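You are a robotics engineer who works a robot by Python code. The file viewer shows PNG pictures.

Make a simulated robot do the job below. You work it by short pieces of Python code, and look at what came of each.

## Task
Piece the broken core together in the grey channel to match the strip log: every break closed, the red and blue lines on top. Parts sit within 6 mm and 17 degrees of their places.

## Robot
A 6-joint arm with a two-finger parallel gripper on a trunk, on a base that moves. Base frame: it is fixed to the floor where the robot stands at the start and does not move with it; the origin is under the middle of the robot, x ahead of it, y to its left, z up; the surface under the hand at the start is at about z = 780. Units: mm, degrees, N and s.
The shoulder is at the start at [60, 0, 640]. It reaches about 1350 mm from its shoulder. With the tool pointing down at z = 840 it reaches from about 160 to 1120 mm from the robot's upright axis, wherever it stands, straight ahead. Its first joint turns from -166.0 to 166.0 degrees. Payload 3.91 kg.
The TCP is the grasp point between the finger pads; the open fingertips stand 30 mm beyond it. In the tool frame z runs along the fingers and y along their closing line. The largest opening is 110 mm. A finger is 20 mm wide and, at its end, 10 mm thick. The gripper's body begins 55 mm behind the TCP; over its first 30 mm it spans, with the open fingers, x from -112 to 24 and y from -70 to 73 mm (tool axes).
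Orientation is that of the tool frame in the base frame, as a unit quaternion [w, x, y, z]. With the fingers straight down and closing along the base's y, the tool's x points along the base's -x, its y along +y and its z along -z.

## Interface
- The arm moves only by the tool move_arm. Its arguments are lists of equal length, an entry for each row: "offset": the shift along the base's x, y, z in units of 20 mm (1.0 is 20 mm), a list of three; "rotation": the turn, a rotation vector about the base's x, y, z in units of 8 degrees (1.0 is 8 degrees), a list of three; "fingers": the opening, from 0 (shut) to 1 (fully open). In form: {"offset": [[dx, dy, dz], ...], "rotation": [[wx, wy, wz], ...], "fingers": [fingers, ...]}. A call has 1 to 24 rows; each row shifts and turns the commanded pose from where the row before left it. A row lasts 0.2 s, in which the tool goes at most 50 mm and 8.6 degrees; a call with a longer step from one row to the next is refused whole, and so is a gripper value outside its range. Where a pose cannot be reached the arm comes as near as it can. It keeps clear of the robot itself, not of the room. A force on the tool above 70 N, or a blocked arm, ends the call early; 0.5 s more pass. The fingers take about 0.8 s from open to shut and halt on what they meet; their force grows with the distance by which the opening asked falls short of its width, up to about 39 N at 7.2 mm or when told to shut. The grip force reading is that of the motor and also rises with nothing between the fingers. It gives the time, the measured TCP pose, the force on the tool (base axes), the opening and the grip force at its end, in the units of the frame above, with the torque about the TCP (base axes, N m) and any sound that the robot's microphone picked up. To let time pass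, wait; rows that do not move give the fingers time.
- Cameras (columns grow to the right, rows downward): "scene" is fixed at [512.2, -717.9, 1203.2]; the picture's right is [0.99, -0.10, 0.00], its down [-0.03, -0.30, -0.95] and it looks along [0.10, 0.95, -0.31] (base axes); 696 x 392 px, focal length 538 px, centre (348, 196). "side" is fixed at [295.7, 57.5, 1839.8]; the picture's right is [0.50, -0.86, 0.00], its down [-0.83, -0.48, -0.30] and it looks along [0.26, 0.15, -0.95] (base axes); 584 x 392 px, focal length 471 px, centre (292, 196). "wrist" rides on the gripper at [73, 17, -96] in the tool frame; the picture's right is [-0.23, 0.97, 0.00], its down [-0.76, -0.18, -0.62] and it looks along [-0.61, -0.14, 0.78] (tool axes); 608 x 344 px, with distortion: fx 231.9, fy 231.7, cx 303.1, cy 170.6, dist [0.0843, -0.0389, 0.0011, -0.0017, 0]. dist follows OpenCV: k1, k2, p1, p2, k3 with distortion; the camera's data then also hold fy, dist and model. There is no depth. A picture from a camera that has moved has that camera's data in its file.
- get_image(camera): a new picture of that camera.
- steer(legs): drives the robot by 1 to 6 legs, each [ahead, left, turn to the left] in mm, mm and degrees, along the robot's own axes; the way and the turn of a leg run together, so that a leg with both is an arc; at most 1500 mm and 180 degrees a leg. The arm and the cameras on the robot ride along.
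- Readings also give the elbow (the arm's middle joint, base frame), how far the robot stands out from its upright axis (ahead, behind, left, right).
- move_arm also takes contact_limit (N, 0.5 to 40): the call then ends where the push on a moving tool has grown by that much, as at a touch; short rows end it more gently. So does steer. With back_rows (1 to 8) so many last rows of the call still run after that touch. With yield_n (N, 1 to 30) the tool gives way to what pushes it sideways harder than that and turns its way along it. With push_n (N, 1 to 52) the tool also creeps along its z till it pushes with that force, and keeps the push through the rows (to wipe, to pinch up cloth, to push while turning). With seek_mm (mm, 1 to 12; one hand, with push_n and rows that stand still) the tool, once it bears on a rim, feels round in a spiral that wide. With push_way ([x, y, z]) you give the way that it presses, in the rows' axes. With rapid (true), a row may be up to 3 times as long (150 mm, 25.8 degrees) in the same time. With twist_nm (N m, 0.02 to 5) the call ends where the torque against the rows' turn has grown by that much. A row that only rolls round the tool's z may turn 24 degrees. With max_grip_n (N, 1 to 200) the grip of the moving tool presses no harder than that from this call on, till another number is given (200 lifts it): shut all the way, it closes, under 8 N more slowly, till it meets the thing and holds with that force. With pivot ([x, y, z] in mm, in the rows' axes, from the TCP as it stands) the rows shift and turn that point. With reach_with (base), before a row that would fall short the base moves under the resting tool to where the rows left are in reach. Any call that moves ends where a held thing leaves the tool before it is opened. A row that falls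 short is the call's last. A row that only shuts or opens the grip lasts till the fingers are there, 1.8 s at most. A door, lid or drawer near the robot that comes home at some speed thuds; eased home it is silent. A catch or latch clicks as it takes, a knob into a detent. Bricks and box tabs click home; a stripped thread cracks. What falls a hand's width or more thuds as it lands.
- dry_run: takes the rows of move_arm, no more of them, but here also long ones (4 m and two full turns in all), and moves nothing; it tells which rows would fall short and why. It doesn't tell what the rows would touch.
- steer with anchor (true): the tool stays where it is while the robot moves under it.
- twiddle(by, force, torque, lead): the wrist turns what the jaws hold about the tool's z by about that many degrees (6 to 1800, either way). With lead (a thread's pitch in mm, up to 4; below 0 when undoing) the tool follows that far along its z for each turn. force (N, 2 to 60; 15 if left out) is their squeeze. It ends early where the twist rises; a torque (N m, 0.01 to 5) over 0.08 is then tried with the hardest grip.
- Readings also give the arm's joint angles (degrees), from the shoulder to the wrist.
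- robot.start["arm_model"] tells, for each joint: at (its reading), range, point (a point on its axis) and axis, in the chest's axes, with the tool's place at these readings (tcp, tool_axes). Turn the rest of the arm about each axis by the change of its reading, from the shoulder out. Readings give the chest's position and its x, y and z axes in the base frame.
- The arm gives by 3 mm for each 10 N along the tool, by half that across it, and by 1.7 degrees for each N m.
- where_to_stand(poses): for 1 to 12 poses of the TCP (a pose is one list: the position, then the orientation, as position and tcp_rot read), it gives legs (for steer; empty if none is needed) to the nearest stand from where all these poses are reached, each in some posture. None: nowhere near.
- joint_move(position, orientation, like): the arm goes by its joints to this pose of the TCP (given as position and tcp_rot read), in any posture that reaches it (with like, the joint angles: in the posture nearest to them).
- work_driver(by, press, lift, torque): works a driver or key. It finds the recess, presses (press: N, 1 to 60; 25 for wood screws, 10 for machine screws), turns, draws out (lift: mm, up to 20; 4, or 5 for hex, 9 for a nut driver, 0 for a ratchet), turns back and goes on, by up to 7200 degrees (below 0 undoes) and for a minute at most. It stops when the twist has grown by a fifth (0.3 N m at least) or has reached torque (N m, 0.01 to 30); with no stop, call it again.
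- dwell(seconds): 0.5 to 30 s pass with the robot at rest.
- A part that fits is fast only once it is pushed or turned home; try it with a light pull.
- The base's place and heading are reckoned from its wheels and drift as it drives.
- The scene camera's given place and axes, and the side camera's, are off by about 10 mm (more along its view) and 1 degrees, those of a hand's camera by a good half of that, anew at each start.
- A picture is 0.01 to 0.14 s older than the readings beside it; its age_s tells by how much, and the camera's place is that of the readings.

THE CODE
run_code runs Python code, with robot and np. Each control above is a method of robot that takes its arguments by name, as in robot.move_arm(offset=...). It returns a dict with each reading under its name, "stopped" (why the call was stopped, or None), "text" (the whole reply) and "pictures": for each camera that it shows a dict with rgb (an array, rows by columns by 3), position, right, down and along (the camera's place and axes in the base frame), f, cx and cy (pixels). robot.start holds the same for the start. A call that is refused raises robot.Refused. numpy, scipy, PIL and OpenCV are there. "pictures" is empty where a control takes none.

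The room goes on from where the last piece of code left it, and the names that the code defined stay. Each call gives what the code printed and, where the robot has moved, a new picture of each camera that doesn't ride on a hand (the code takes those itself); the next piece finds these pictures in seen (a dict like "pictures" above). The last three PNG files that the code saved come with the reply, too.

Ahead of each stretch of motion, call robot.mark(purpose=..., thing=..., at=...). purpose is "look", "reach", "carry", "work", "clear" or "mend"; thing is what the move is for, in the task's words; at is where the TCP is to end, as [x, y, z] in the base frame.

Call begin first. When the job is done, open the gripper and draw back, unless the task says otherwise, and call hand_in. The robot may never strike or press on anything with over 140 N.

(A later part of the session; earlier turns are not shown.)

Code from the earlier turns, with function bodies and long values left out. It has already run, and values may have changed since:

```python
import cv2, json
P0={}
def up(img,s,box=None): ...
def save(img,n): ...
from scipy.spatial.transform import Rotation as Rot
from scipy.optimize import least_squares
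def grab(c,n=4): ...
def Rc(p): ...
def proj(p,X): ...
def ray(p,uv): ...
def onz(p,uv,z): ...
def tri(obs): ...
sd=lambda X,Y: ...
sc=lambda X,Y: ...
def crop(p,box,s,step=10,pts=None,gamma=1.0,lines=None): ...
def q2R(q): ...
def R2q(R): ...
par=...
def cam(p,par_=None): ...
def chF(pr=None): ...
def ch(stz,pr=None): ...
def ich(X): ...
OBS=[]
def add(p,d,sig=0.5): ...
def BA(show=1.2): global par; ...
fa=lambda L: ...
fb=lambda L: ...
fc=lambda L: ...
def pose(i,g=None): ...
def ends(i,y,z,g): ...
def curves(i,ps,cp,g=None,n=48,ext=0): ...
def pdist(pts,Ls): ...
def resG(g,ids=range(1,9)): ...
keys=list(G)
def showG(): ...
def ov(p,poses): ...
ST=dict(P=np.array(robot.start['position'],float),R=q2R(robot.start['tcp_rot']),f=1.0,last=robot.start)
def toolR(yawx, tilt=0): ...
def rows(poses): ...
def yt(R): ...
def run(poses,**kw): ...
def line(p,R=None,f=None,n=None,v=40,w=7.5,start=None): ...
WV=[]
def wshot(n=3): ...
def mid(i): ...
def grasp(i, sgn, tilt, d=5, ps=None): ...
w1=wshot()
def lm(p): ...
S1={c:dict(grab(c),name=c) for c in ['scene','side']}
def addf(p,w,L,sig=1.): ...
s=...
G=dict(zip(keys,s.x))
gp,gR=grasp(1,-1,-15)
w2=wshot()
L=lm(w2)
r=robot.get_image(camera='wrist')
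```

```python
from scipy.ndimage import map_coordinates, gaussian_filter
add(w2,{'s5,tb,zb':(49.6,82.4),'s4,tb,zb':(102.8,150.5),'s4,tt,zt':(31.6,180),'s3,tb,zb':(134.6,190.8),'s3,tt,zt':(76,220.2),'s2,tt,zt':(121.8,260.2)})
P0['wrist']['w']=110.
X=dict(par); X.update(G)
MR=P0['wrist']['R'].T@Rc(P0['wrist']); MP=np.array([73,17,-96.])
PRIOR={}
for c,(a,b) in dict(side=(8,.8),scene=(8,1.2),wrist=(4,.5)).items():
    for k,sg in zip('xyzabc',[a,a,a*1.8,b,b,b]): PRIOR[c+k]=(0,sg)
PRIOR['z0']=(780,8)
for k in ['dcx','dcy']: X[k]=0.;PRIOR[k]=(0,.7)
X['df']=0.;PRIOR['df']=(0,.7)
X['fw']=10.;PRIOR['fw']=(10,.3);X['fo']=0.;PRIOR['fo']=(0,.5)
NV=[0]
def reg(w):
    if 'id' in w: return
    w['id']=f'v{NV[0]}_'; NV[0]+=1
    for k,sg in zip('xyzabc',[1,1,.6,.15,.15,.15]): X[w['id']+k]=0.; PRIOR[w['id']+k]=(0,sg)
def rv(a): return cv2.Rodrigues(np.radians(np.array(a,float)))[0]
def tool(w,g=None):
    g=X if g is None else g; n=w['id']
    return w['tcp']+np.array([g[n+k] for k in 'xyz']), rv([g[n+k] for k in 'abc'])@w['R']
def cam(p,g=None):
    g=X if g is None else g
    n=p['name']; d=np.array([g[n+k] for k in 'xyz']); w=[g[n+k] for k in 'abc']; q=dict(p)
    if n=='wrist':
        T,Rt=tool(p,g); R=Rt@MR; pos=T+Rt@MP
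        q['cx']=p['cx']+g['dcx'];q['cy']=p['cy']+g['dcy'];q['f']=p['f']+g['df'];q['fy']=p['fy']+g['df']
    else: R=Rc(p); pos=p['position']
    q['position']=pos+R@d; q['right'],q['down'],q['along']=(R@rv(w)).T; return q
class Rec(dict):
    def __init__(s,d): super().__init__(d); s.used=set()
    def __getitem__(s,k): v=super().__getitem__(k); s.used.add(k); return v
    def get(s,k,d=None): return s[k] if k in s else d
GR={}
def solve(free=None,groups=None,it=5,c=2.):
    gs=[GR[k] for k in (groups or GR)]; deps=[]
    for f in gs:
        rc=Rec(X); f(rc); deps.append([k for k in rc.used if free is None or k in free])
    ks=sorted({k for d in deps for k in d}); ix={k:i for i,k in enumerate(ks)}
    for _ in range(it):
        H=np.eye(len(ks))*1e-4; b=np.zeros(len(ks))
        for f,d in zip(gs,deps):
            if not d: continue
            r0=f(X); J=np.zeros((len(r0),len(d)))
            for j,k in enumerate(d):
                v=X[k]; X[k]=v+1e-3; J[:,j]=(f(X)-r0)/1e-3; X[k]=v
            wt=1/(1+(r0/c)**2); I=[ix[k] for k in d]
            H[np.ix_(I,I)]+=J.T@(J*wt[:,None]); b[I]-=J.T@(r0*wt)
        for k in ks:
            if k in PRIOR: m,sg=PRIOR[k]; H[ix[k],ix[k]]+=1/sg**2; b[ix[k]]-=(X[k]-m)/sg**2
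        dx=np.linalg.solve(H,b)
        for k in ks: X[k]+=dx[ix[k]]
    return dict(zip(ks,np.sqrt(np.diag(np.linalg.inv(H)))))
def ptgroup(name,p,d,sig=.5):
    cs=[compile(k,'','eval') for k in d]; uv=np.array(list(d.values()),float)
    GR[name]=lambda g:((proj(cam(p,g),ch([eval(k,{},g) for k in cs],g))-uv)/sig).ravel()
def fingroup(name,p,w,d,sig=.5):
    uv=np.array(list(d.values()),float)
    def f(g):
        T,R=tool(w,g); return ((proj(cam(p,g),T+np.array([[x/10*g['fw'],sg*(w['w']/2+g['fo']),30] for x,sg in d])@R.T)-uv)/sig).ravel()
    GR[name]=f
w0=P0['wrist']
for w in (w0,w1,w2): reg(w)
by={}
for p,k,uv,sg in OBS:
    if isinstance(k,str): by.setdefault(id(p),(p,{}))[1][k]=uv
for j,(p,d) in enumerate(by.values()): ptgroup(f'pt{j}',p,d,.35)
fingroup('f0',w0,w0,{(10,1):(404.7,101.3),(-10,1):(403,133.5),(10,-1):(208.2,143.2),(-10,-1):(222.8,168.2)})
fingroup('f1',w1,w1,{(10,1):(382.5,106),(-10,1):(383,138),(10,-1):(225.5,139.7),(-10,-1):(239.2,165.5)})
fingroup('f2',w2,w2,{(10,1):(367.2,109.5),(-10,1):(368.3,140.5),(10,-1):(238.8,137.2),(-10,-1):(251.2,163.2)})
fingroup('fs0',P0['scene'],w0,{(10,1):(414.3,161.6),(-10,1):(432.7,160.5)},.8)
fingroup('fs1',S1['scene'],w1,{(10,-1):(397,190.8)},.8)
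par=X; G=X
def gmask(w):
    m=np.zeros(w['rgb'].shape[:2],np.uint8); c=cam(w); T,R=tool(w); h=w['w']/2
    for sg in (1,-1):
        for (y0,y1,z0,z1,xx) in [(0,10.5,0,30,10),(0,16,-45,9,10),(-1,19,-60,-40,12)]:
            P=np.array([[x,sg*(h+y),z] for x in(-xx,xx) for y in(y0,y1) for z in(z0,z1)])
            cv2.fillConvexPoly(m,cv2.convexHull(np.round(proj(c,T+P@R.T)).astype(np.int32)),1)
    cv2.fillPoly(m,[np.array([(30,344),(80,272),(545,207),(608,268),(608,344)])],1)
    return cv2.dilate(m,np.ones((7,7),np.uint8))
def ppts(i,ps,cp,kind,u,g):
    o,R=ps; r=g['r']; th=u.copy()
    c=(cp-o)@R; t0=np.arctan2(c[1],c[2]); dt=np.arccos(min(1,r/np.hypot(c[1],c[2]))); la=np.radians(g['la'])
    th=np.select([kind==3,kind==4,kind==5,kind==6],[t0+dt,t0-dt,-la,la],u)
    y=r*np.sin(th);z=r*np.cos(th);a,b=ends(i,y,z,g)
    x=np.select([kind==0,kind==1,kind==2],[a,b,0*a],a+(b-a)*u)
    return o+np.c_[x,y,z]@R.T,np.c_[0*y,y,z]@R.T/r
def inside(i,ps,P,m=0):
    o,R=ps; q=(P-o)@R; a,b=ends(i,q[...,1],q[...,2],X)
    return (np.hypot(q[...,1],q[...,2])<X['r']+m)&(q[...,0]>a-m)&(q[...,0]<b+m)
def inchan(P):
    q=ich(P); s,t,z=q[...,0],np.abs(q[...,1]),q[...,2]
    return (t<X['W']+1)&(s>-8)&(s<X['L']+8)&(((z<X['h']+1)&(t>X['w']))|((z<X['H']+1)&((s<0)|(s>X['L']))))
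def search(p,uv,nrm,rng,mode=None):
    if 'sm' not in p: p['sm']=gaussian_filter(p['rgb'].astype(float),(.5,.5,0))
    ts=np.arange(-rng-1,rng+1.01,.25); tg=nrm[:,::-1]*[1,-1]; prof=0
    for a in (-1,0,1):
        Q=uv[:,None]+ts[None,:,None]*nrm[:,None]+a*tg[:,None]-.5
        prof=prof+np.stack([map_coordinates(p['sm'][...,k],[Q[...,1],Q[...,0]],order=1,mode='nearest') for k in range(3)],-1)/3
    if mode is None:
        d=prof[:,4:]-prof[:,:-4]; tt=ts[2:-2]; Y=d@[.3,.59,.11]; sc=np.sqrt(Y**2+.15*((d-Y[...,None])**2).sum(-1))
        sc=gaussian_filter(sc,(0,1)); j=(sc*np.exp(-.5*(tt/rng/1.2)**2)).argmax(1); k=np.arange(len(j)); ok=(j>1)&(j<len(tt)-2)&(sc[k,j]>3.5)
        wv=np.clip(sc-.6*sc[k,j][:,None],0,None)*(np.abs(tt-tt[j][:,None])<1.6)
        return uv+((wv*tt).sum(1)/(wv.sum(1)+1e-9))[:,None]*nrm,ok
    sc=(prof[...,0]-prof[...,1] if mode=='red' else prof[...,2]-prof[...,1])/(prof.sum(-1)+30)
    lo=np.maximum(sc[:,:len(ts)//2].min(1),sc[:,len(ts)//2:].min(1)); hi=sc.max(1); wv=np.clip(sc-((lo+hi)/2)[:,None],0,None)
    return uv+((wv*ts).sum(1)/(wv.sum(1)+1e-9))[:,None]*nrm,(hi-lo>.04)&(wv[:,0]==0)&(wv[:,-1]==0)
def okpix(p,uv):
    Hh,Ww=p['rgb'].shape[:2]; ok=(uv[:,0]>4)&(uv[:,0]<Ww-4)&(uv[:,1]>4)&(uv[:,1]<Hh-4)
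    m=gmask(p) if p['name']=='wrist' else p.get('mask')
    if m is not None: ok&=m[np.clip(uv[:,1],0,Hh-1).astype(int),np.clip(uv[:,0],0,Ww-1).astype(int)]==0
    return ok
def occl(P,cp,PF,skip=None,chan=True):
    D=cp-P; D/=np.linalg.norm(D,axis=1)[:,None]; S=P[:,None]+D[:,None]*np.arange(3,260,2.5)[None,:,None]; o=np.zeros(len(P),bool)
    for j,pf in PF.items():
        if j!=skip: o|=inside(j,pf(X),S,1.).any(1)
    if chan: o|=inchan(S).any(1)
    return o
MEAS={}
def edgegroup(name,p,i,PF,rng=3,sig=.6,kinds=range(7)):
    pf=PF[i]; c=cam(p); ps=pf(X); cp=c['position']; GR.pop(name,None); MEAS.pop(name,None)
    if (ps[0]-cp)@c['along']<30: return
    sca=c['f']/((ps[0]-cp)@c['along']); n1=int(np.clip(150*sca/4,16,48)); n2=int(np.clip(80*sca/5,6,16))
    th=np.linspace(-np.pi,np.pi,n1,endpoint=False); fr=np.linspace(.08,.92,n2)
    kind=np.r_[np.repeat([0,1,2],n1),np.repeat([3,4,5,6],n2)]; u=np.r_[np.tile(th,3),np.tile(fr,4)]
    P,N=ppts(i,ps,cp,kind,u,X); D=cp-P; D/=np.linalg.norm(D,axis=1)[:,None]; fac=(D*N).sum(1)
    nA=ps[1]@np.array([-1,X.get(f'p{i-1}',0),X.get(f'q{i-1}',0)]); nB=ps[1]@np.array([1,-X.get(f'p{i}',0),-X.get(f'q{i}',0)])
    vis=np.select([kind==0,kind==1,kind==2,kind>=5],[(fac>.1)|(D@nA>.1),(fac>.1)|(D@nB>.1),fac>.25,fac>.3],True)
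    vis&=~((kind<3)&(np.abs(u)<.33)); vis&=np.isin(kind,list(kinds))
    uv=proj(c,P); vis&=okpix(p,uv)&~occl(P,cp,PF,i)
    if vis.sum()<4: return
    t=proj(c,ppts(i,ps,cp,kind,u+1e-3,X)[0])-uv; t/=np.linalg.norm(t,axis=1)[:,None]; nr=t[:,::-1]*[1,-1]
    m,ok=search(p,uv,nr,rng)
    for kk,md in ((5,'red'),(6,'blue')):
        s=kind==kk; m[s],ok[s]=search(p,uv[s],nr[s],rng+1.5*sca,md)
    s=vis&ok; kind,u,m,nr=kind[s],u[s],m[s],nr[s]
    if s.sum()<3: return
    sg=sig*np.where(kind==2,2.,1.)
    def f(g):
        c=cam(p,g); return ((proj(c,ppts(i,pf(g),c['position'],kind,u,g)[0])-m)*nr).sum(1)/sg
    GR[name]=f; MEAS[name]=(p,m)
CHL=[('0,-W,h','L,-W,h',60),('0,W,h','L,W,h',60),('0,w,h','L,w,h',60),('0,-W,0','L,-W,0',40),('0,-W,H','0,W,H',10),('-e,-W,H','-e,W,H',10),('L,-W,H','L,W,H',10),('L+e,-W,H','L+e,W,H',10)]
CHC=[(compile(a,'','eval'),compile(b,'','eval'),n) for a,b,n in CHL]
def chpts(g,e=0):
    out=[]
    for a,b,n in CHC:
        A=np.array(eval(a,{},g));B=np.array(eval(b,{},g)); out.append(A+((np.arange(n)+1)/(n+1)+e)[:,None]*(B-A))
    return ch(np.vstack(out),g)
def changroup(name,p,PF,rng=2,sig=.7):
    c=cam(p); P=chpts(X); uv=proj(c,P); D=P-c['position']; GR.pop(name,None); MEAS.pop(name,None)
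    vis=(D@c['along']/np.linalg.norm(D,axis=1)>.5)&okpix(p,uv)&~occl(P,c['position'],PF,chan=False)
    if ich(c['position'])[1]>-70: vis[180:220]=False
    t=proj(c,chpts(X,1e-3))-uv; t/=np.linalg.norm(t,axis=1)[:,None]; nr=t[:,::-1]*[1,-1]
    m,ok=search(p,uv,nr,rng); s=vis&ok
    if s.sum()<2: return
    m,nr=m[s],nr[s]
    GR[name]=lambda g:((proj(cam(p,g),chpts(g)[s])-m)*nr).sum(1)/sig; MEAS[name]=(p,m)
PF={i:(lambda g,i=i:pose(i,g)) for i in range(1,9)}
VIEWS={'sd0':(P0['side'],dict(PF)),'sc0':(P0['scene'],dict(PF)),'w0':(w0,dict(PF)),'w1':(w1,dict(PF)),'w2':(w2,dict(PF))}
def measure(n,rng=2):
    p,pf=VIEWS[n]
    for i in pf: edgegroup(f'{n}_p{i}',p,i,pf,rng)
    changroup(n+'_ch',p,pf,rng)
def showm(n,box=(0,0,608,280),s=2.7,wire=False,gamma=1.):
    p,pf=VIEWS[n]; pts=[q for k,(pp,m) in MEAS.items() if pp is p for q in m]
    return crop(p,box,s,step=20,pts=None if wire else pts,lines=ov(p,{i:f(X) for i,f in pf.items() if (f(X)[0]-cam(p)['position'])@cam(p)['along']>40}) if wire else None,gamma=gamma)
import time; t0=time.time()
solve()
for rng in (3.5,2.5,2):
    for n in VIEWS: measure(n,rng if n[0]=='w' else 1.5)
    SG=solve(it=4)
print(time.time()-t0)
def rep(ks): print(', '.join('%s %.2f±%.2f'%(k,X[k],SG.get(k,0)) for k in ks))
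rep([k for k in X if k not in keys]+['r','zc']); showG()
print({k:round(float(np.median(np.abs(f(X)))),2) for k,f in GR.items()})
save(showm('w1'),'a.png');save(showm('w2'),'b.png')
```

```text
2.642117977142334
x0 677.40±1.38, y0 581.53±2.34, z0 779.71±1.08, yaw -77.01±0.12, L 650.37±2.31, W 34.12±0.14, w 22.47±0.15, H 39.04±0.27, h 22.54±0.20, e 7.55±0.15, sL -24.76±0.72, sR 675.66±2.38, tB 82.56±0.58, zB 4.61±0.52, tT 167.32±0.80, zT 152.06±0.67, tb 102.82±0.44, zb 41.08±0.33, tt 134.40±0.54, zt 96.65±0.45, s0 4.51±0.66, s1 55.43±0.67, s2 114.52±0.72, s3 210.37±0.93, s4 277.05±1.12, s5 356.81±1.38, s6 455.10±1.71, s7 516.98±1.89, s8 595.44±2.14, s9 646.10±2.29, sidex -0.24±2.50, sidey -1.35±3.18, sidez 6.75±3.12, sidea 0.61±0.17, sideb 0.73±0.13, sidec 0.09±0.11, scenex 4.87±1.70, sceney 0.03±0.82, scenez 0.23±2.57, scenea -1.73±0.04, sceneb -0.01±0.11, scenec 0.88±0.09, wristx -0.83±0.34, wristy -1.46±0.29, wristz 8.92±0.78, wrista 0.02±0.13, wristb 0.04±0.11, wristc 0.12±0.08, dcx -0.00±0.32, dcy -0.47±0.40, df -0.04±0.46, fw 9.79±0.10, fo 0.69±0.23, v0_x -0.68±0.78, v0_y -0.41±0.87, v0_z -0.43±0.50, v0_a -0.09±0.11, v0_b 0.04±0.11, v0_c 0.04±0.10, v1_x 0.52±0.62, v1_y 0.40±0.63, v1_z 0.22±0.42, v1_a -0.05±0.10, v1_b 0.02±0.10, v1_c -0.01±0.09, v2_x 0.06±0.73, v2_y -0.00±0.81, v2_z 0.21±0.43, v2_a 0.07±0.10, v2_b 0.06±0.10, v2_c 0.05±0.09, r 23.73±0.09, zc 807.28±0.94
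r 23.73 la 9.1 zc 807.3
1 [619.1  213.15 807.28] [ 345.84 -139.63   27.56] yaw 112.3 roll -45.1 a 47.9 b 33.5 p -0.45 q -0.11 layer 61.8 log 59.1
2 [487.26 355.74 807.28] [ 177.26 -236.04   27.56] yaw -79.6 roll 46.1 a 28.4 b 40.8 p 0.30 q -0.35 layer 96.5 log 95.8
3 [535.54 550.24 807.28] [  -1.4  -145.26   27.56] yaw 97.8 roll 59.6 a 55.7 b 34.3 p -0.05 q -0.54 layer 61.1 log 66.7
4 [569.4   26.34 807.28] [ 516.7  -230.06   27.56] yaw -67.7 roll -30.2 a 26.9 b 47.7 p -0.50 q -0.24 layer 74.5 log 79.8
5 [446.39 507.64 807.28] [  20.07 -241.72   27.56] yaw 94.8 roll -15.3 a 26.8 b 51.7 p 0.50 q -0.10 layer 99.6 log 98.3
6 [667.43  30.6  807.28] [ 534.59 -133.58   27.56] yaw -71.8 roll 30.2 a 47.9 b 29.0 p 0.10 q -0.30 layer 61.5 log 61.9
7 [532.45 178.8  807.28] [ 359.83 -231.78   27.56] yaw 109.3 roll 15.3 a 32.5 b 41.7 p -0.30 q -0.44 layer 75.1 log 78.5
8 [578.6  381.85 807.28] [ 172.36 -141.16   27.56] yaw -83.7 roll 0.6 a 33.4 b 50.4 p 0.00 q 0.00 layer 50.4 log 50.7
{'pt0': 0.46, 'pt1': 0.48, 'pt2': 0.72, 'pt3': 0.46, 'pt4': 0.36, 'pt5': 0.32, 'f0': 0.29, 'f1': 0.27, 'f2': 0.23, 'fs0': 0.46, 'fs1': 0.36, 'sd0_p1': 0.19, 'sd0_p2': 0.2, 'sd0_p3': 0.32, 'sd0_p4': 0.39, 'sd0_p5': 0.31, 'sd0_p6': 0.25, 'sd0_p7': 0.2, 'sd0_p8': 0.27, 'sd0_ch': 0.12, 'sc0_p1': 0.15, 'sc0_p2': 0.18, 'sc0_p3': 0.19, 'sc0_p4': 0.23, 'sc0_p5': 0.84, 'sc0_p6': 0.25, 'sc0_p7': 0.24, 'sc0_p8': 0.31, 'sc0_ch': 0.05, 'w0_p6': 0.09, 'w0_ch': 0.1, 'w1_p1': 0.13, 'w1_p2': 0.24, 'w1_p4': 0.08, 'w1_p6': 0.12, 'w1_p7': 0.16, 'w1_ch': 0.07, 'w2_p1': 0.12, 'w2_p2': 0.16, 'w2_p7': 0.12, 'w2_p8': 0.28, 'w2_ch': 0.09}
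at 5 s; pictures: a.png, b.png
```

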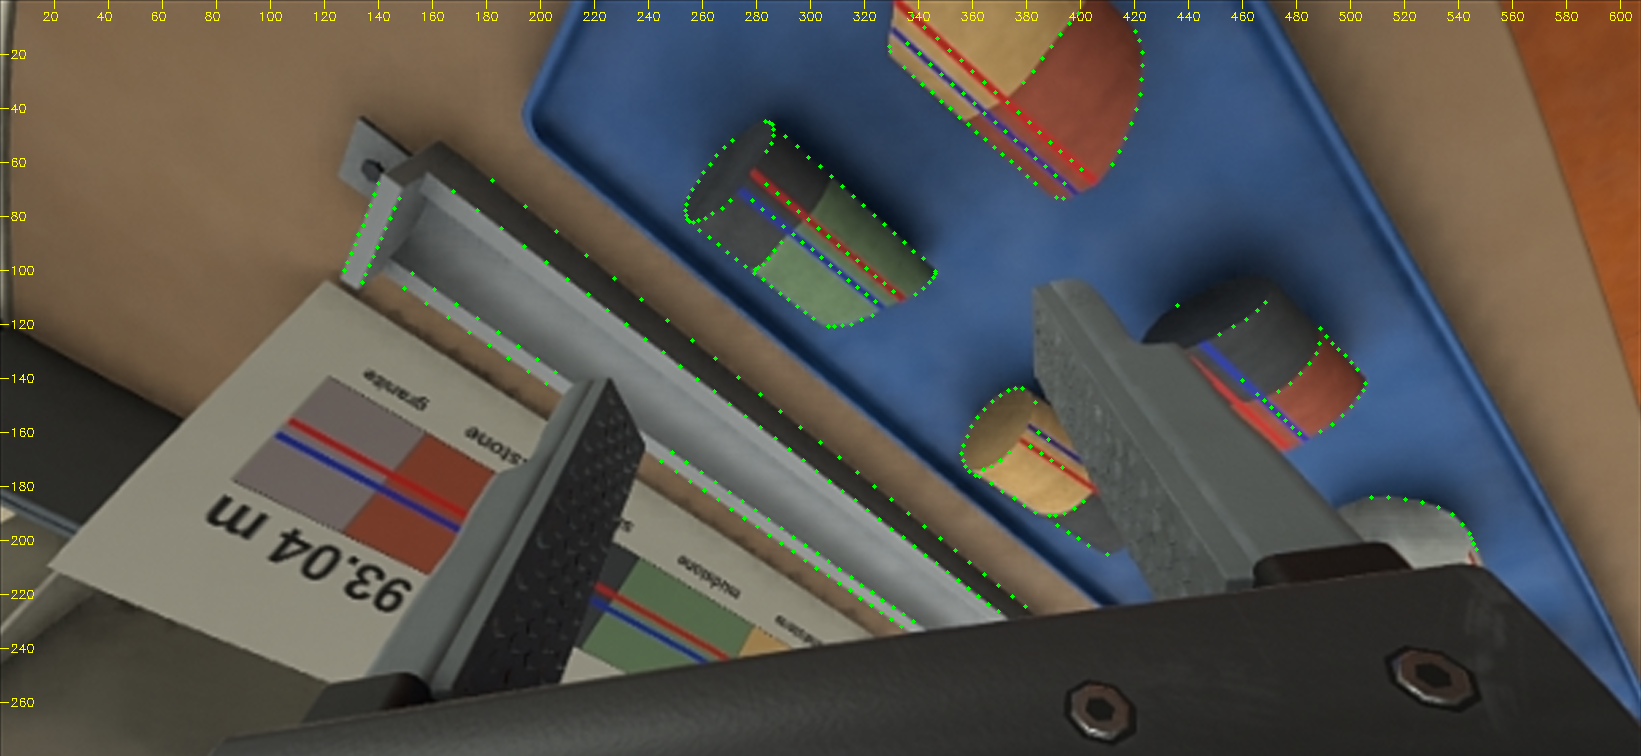

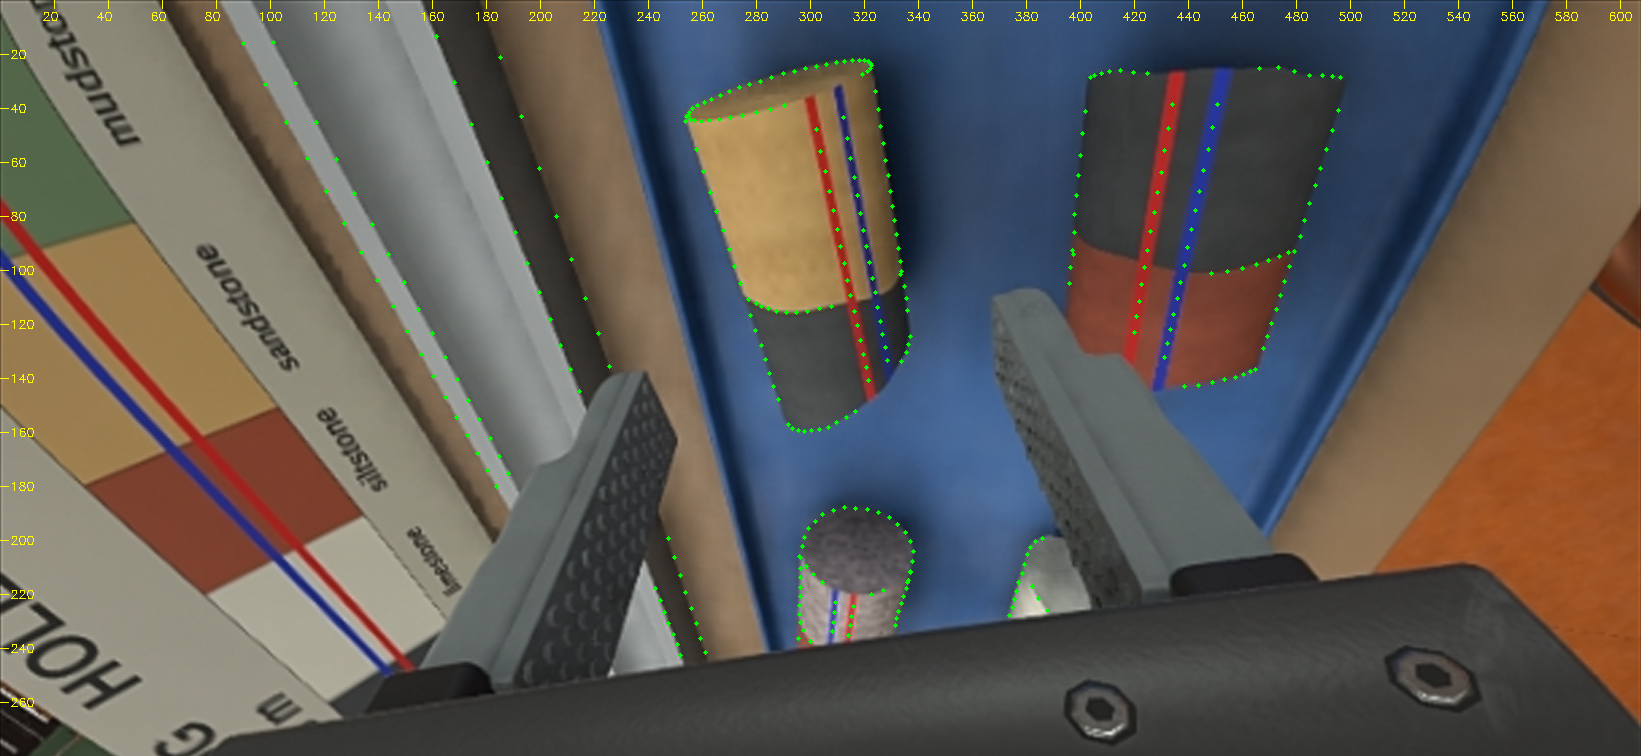

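```python
def sync(): ST['P']=np.array(ST['last']['position'],float)
sync()
gp,gR=grasp(1,-1,-15,d=6)
robot.mark(purpose='reach',thing='core piece 1 (sandstone/shale)',at=gp.tolist())
ps=[(gp-gR[:,2]*h,gR,.62) for h in (42,18,5,0)]+[(gp,gR,.62),(gp,gR,0)]
r=run(ps); print(r['text'])
w3=wshot(); reg(w3)
VIEWS['w3']=(w3,dict(PF))
save(showm('w3',wire=True),'a.png')
```

```text
t 7.6 pos [614.1, 204.0, 829.9] err [-2.   -0.11 -0.56] ypr [-67.64  -0.06  14.98] F [-1.0, -0.6, 0.4] w 47.1 gf 39.3 {'mean force': [0.35, -0.32, 0.09]}
clock: 7.6
position: [614.1, 204.0, 829.9]
tcp_rot: [-0.108, 0.824, -0.552, 0.073]
wrist_force: [-1.0, -0.6, 0.4]
mean force: [0.35, -0.32, 0.09]
wrist_torque: [-0.1, -0.02, -0.01]
grip_width: 47.1
gripper_force: 39.3
joint angles: [-20.0, -2.0, 0.0, 118.8, 0.7, 48.1, -92.9]
elbow: [84.0, 11.0, 1232.5]
joints allow a turn about the tool's z of: [260.0, -80.0]
robot x, y, heading: [1.8, -1.2, -0.1]
stands out: [660.0, 305.0, 305.0, 305.0]
chest position: [61.3, 0.4, 639.5]
chest axes: [[1.0, 0.0, -0.0026], [0.0, 1.0, -0.0006], [0.0026, 0.0006, 1.0]]
at 8 s; pictures: scene, side, a.png
```

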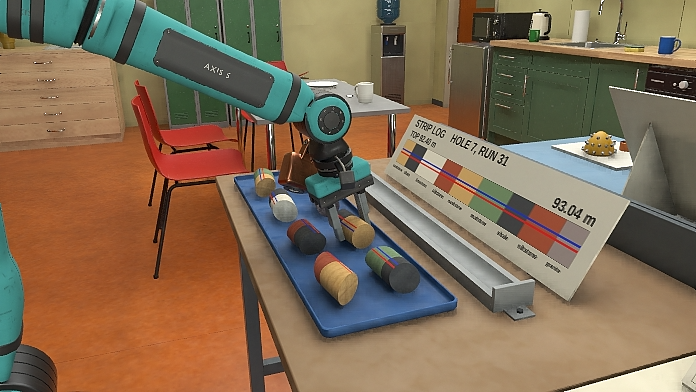

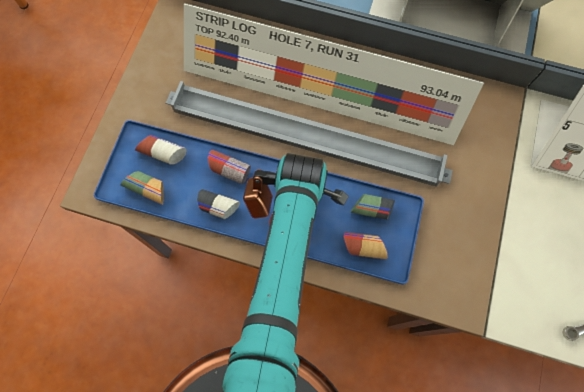

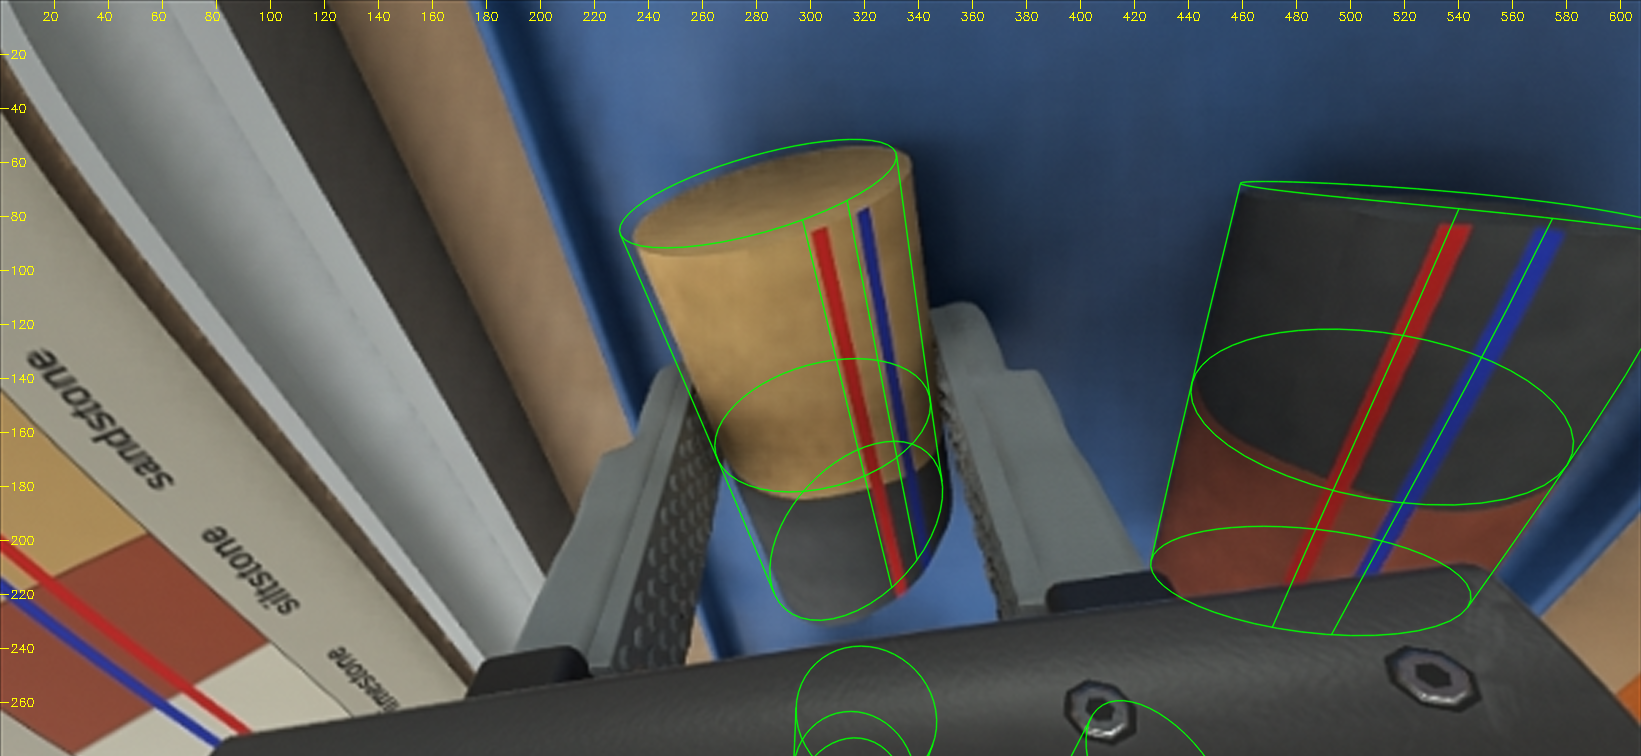

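```python
def newpose(tag,ps,w=None,pri=(5,5,5,5,3,3)):
    # free pose of a piece, in the room or (w given) in the tool's frame
    o,R=ps
    if w is not None: T,Rt=tool(w); o=(o-T)@Rt; R=Rt.T@R
    for k,sg in zip('xyzabc',pri): X[tag+k]=0.; PRIOR[tag+k]=(0,sg)
    return lambda g:(o+R@np.array([g[tag+k] for k in 'xyz']),R@rv([g[tag+k] for k in 'abc']))
def held(hp,w):
    def f(g):
        o,R=hp(g); T,Rt=tool(w,g); return T+Rt@o,Rt@R
    return f
def fitview(n,tags=(),rngs=(7,5,3,2),full=True):
    global SG
    p,pf=VIEWS[n]; free={t+k for t in list(tags)+([p['id']] if 'id' in p else []) for k in 'xyzabc'}
    for rng in rngs:
        measure(n,rng); solve(free,[k for k in GR if k.startswith(n+'_')],it=4,c=max(2,rng))
    if full:
        for _ in range(2): SG=solve(it=3); measure(n,2.5)
        SG=solve(it=3)
    print({k:(len(f(X)),round(float(np.median(np.abs(f(X)))),2)) for k,f in GR.items() if k.startswith(n+'_')})
def hrep(i,hp):
    o,R=hp(X); c=o+R[:,0]*mid(i); print('in hand: mid',c,'xaxis',R[:,0]*57.3,'lines lean %.1f'%np.degrees(np.arctan2(R[1,2],-R[2,2])))
def vrep():
    for w in [w0]+WV:
        if 'id' in w: print(w['id'],np.array([X[w['id']+k] for k in 'xyzabc']),'camimplied',w['position']-w['R']@MP-w['tcp'])
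def crep(): rep(['x0','y0','z0','yaw','L','W','w','h','r','zc','wristx','wristy','wristz','wrista','wristb','wristc','dcx','dcy','df','fo','fw'])
import inspect
_eg=edgegroup
def edgegroup(name,p,i,PF,rng=3,sig=.6):
    _eg(name,p,i,PF,rng,sig,kinds=[0,1,3,4,5,6])
    if p['name']!='wrist': _eg(name+'m',p,i,PF,rng,sig*2,kinds=[2])
X['a5']=33.5
for n in ['sd0','sc0','w0','w1','w2']: measure(n,2)
hp=newpose('h1a',pose(1),w3); VIEWS['w3'][1][1]=held(hp,w3)
ptgroup('w3_pt',w3,{'s4,tb,zb':(54.3,197.6),'s3,tb,zb':(99.8,237.6)},.5)
fitview('w3',['h1a']); hrep(1,hp); vrep(); crep(); showG()
save(showm('w3'),'a.png')
```

```text
{'w3_pt': (4, 0.52), 'w3_p1': (102, 0.1), 'w3_p7': (58, 0.17), 'w3_ch': (63, 0.06)}
in hand: mid [-0.74  0.07 23.  ] xaxis [-57.3   -0.06   0.04] lines lean 30.0
v0_ [-0.61 -0.34 -0.42 -0.11  0.01  0.04] camimplied [-2.2 -1.9  0. ]
v1_ [ 0.49  0.42  0.28 -0.05 -0.01  0.01] camimplied [-0.75 -0.33  0.43]
v2_ [-0.07 -0.19  0.3   0.08  0.04  0.09] camimplied [-2.    0.71 -0.22]
v3_ [ 0.07  0.11 -0.15 -0.06  0.05 -0.08] camimplied [ 0.   -0.69 -0.32]
x0 677.10±1.16, y0 581.25±1.95, z0 779.86±0.92, yaw -76.99±0.11, L 650.16±2.00, W 34.11±0.13, w 22.46±0.14, h 22.64±0.17, r 23.74±0.08, zc 807.38±0.80, wristx -0.80±0.30, wristy -1.40±0.26, wristz 9.18±0.75, wrista 0.04±0.11, wristb 0.04±0.10, wristc 0.12±0.08, dcx 0.04±0.31, dcy -0.45±0.39, df -0.31±0.43, fo 0.66±0.23, fw 9.78±0.10
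r 23.74 la 9.0 zc 807.4
1 [618.62 213.92 807.38] [ 344.72 -139.7    27.52] yaw 112.4 roll -45.1 a 48.9 b 32.2 p -0.46 q -0.11 layer 60.5 log 59.1
2 [487.17 355.58 807.38] [ 177.1  -235.87   27.52] yaw -79.6 roll 46.2 a 28.3 b 40.8 p 0.30 q -0.35 layer 96.5 log 95.7
3 [535.57 550.01 807.38] [  -1.44 -144.93   27.52] yaw 97.5 roll 59.7 a 55.7 b 34.3 p -0.05 q -0.55 layer 61.0 log 66.7
4 [569.39  26.28 807.38] [ 516.46 -229.91   27.52] yaw -67.7 roll -30.2 a 26.8 b 47.8 p -0.50 q -0.24 layer 81.3 log 79.8
5 [446.33 507.58 807.38] [  19.81 -241.43   27.52] yaw 95.3 roll -15.3 a 33.5 b 50.7 p 0.50 q -0.05 layer 98.1 log 98.3
6 [666.99  31.89 807.38] [ 532.96 -133.56   27.52] yaw -71.7 roll 30.3 a 47.4 b 30.4 p 0.10 q -0.31 layer 62.3 log 61.8
7 [532.6  178.11 807.38] [ 360.24 -231.56   27.52] yaw 109.2 roll 15.2 a 31.9 b 42.3 p -0.30 q -0.44 layer 75.6 log 78.4
8 [578.44 381.74 807.38] [ 172.17 -141.04   27.52] yaw -83.7 roll 0.6 a 33.3 b 50.5 p 0.00 q 0.00 layer 50.5 log 50.6
at 8 s; pictures: a.png
```

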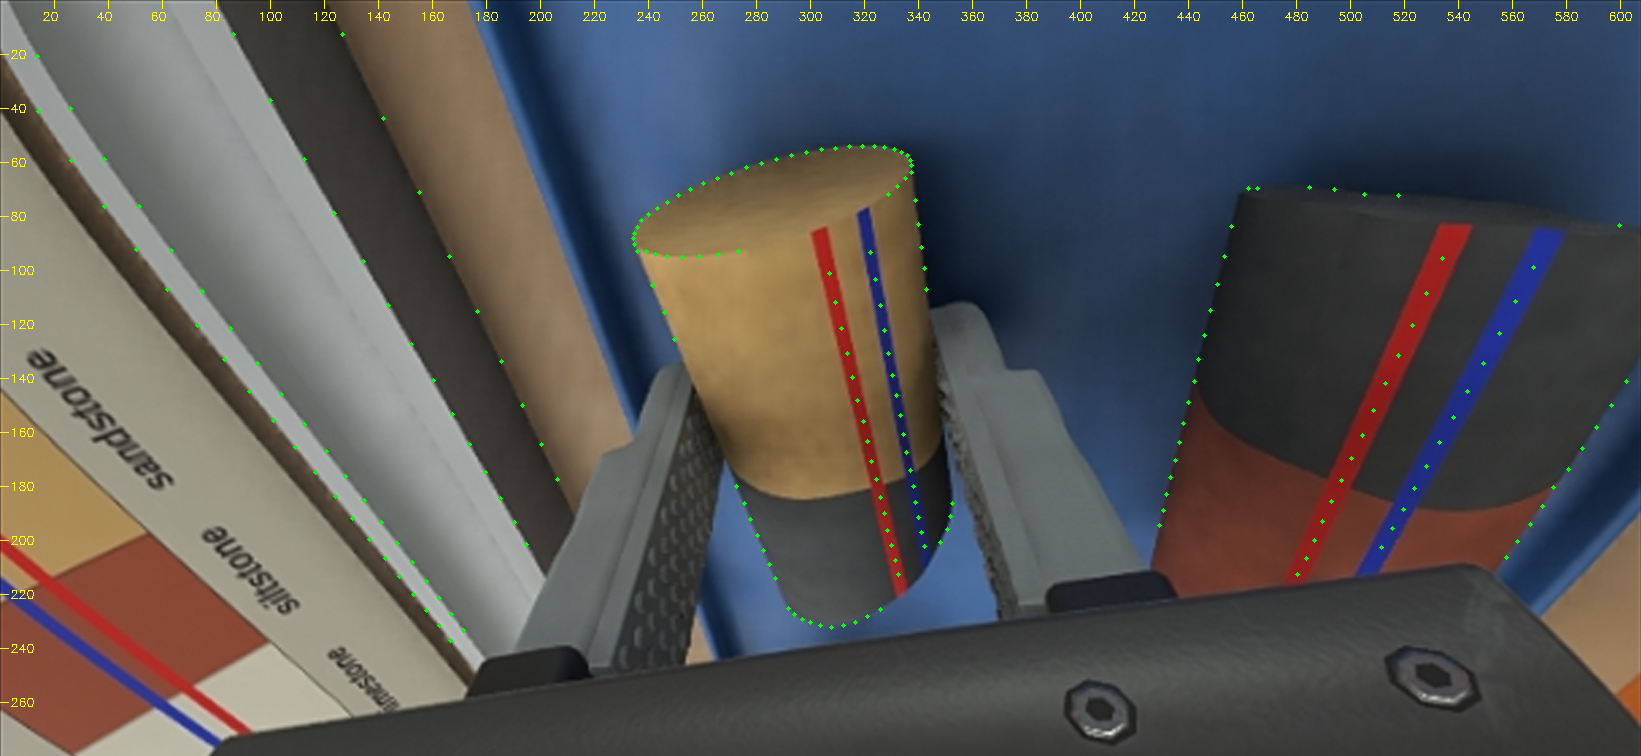

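```python
LOG=[]
_run=run
def run(poses,**kw):
    p0=ST['P'].copy(); m0=np.array(ST['last']['position']); r=_run(poses,**kw)
    LOG.append((poses[-1][0]-p0,np.array(r['position'])-m0)); return r
def axpose(c,yawx,tilt,dz,f):
    R=toolR(yawx,tilt); return (c-R[:,2]*dz,R,f)
sync()
yw=yt(ST['R'])[0]; c=ST['P']+ST['R'][:,2]*23.0; print(c)
robot.mark(purpose='work',thing='core piece 1: roll its lines toward the top',at=axpose(c,yw,-15,23,0)[0].tolist())
ps=[axpose(c+[0,0,h],yw,t,23.,0) for h,t in [(2,12),(3,5),(3,-3),(2,-11),(0.2,-15),(0.2,-15)]]
r=run(ps)
```

```text
[619.61 206.26 807.68]
t 9.1 pos [625.2, 206.7, 829.2] err [ 0.09 -1.82 -0.9 ] ypr [-67.38   0.   -14.92] F [0.9, 0.7, -0.4] w 47.1 gf 38.5 {}
at 9 s; pictures: scene, side
```

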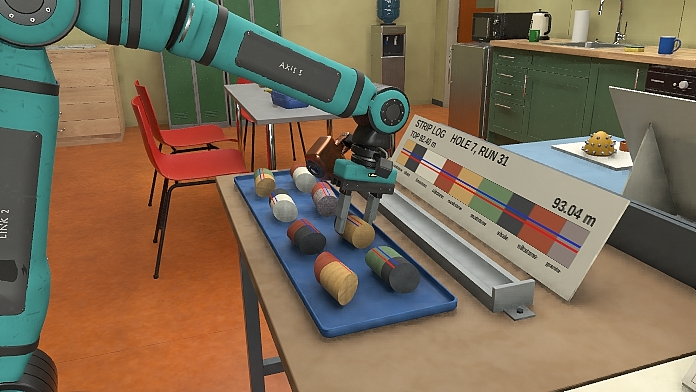

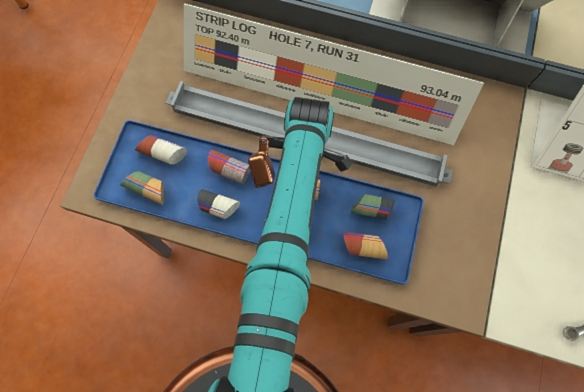

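```python
def view(n,pf=None):
    w=wshot(); reg(w); VIEWS[n]=(w,dict(PF if pf is None else pf)); return w
w=view('w4'); VIEWS['w4'][1][1]=held(hp,w); fitview('w4',[],full=False); vrep()
o,R=held(hp,w)(X); c=o+R[:,0]*mid(1); print(c); c[2]=X['zc']; ps1=(o,R)
sync()
robot.mark(purpose='reach',thing='core piece 1, square to its lines',at=axpose(c,yw,15,24.5,0)[0].tolist())
ps=[(ST['P'],ST['R'],.56)]+[axpose(c,yw,t,24.5,.56) for t in (-9,-1,7,13,15,15)]+[axpose(c,yw,15,24.5,0)]
r=run(ps)
w=view('w5'); hp=newpose('h1b',ps1,w); VIEWS['w5'][1][1]=held(hp,w); fitview('w5',['h1b']); hrep(1,hp); vrep(); crep()
save(showm('w4'),'a.png');save(showm('w5'),'b.png')
```

```text
{'w4_p1': (95, 0.13), 'w4_p7': (81, 0.11), 'w4_ch': (28, 0.17)}
v0_ [-0.61 -0.34 -0.42 -0.11  0.01  0.04] camimplied [-2.2 -1.9  0. ]
v1_ [ 0.49  0.42  0.28 -0.05 -0.01  0.01] camimplied [-0.75 -0.33  0.43]
v2_ [-0.07 -0.19  0.3   0.08  0.04  0.09] camimplied [-2.    0.71 -0.22]
v3_ [ 0.07  0.11 -0.15 -0.06  0.05 -0.08] camimplied [ 0.   -0.69 -0.32]
v4_ [ 0.61  0.67  0.6   0.19 -0.14 -0.12] camimplied [-0.72  1.1  -0.14]
[620.05 205.84 807.58]
t 11.9 pos [616.6, 203.6, 833.2] err [2.41 0.17 2.16] ypr [-67.7    0.01  15.08] F [1.3, 1.1, 0.9] w 47.1 gf 39.0 {'mean force': [0.5, 0.24, 0.26]}
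{'w5_p1': (103, 0.08), 'w5_p7': (61, 0.09), 'w5_ch': (65, 0.07)}
in hand: mid [ 0.02  0.12 26.27] xaxis [-57.3    0.12   0.08] lines lean -1.5
v0_ [-0.5  -0.42 -0.46 -0.11  0.02  0.05] camimplied [-2.2 -1.9  0. ]
v1_ [ 0.69  0.12  0.13 -0.07  0.03  0.03] camimplied [-0.75 -0.33  0.43]
v2_ [ 0.04 -0.63  0.18  0.04  0.06  0.11] camimplied [-2.    0.71 -0.22]
v3_ [ 0.17 -0.33 -0.22 -0.1   0.07 -0.06] camimplied [ 0.   -0.69 -0.32]
v4_ [ 0.53  0.19  0.5   0.15 -0.14 -0.07] camimplied [-0.72  1.1  -0.14]
v5_ [-1.05  1.06 -0.12 -0.04  0.07 -0.03] camimplied [-1.21  0.66 -0.66]
x0 677.00±0.94, y0 580.18±1.66, z0 779.98±0.80, yaw -76.97±0.10, L 649.48±1.78, W 34.06±0.11, w 22.44±0.12, h 22.69±0.13, r 23.73±0.07, zc 807.53±0.68, wristx -0.70±0.27, wristy -1.42±0.24, wristz 9.02±0.70, wrista -0.01±0.10, wristb 0.00±0.09, wristc 0.11±0.08, dcx 0.03±0.28, dcy -0.29±0.37, df -0.35±0.40, fo 0.71±0.22, fw 9.79±0.10
at 12 s; pictures: scene, side, a.png, b.png
```

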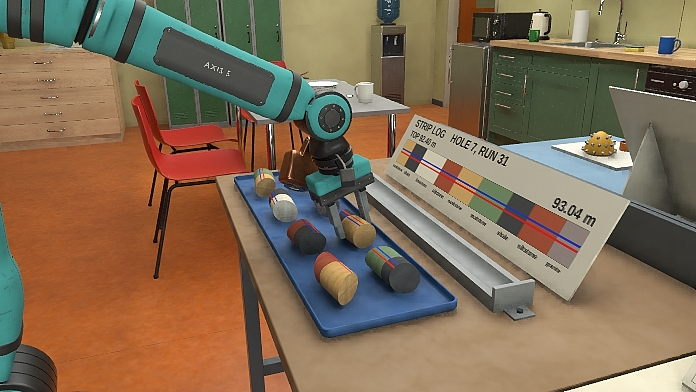

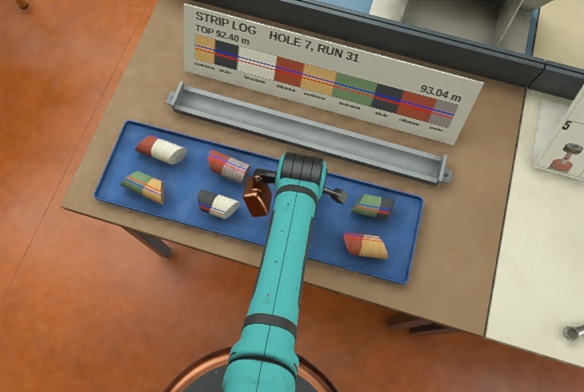

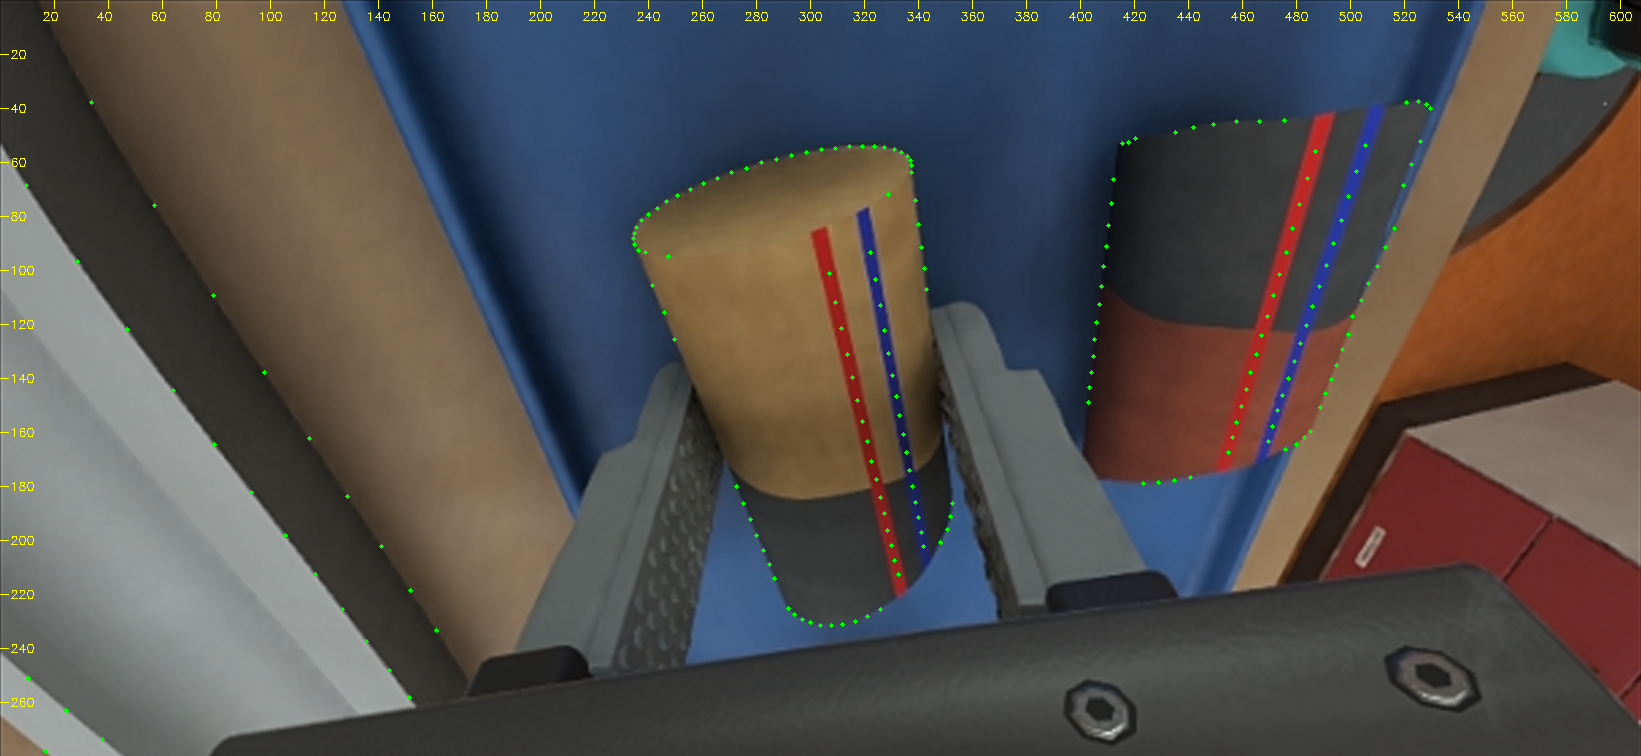

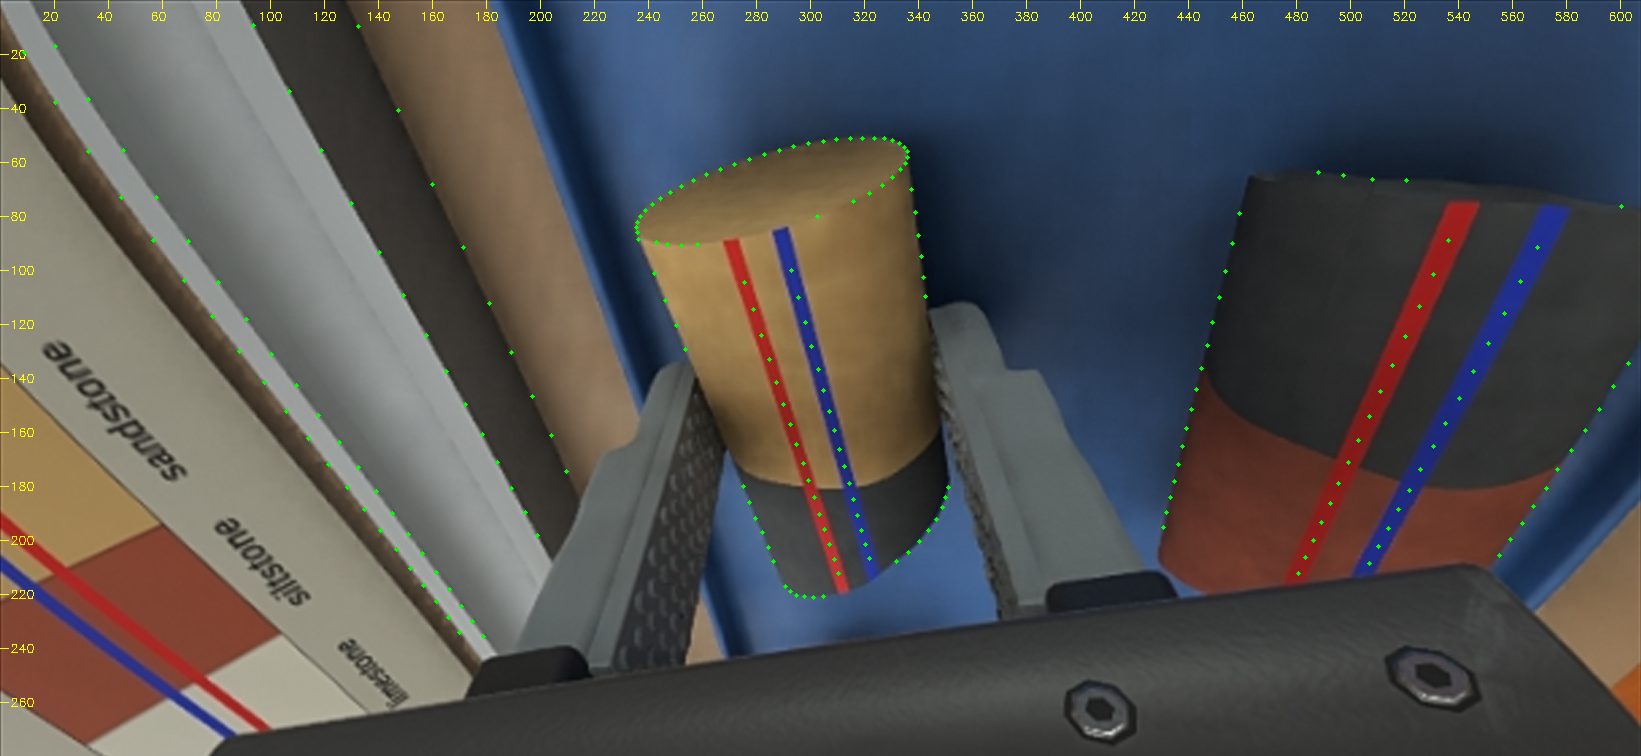

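```python
CUM=np.array(robot.start['position'],float)*0+np.array(ST['last']['position'])-np.array([-0.87,0.15,1.28])
OFFS=[np.array(v) for v in [(-1.33,1.28,.76),(-3.2,1.47,-.2),(-2.75,.17,-.38),(-1.92,1.21,1.16)]]
def run(poses,**kw):
    global CUM
    p0=ST['P'].copy(); r=_run(poses,**kw)
    CUM=CUM+poses[-1][0]-p0 if not r['stopped'] else np.array(r['position'])-np.mean(OFFS[-4:],0)
    return r
def note_off(w,a=.6):
    T,R=tool(w); OFFS.append(T-CUM); ST['P']=CUM+a*OFFS[-1]+(1-a)*np.mean(OFFS[-4:],0); print('true-cmd',OFFS[-1],'ypr',yt(R))
def unwrap(y): return (y+320)%360-320
def cur5():
    e=yt(ST['R']); return np.r_[ST['P'],unwrap(e[0]),e[2],ST['f']]
def wp(p,R,f):
    e=yt(R); return np.r_[p,unwrap(e[0]),e[2],f]
def flow(W,v=46,w=8.3,ease=(.4,.75),tail=(.7,.35),cut=.25):
    W=np.array(W,float)
    for _ in range(4):
        Q=[W[0]]
        for k in range(1,len(W)-1):
            for nb in (W[k-1],W[k+1]):
                L=np.linalg.norm(nb[:3]-W[k][:3]); Q.append(W[k]+(nb-W[k])*min(cut,35/(L+1e-6)))
        W=np.array(Q+[W[-1]])
    D=np.diff(W,axis=0); cst=np.r_[0,np.cumsum(np.maximum(np.linalg.norm(D[:,:3],axis=1)/v,np.linalg.norm(D[:,3:5],axis=1)/w)+1e-9)]
    n=int(max(0,np.ceil(cst[-1]-sum(ease)-sum(tail)))); st=np.cumsum(list(ease)+[1]*n+list(tail)); st=st/st[-1]*cst[-1]
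    Y=np.stack([np.interp(st,cst,W[:,k]) for k in range(6)],1)
    return [(y[:3],toolR(y[3],y[4]),y[5]) for y in Y]
ZA=[32.0]
def placepose(i,hp,sA,dz=0,t=0):
    # TCP pose that puts the middle of the piece's top-side face at sA in the channel
    o,R=hp(X); a=o-R[:,0]*X[f'a{i}']; sg=np.sign(R[0,0])
    lean=np.degrees(np.arctan2(R[1,2],-R[2,2]))
    Rt=toolR(X['yaw']+(0 if sg>0 else 180),-np.clip(lean,-5,5))
    m=o+R[:,0]*mid(i); half=(X[f'a{i}']+X[f'b{i}'])/2
    return ch([sA+half,t,ZA[0]+dz])-Rt@m,Rt
def carry(pp,pR,lift=72):
    a=cur5(); e=wp(pp,pR,0); b=a.copy(); b[:3]+=[0,0,lift]; b[3:5]=a[3:5]+(e[3:5]-a[3:5])*[.09,.3]
    d=e.copy(); d[2]=max(b[2]-5,e[2]+30); d[3]=e[3]+(a[3]-e[3])*.04
    return flow([a,b,d,e])
note_off(w,0)
pp,pR=placepose(1,hp,10,22); print(pp,yt(pR),(pR@hp(X)[1])[:,2])
ps=carry(pp,pR); print(len(ps)); print(robot.dry_run(**rows(ps[1::2]))['text'])
```

```text
true-cmd [-1.92  1.21  1.16] ypr [-67.73  -0.    15.  ]
[688.93 531.08 860.24] [103.03   0.     1.47] [ 0. -0.  1.]
25
every row is in reach
at 12 s; pictures: scene, side
```

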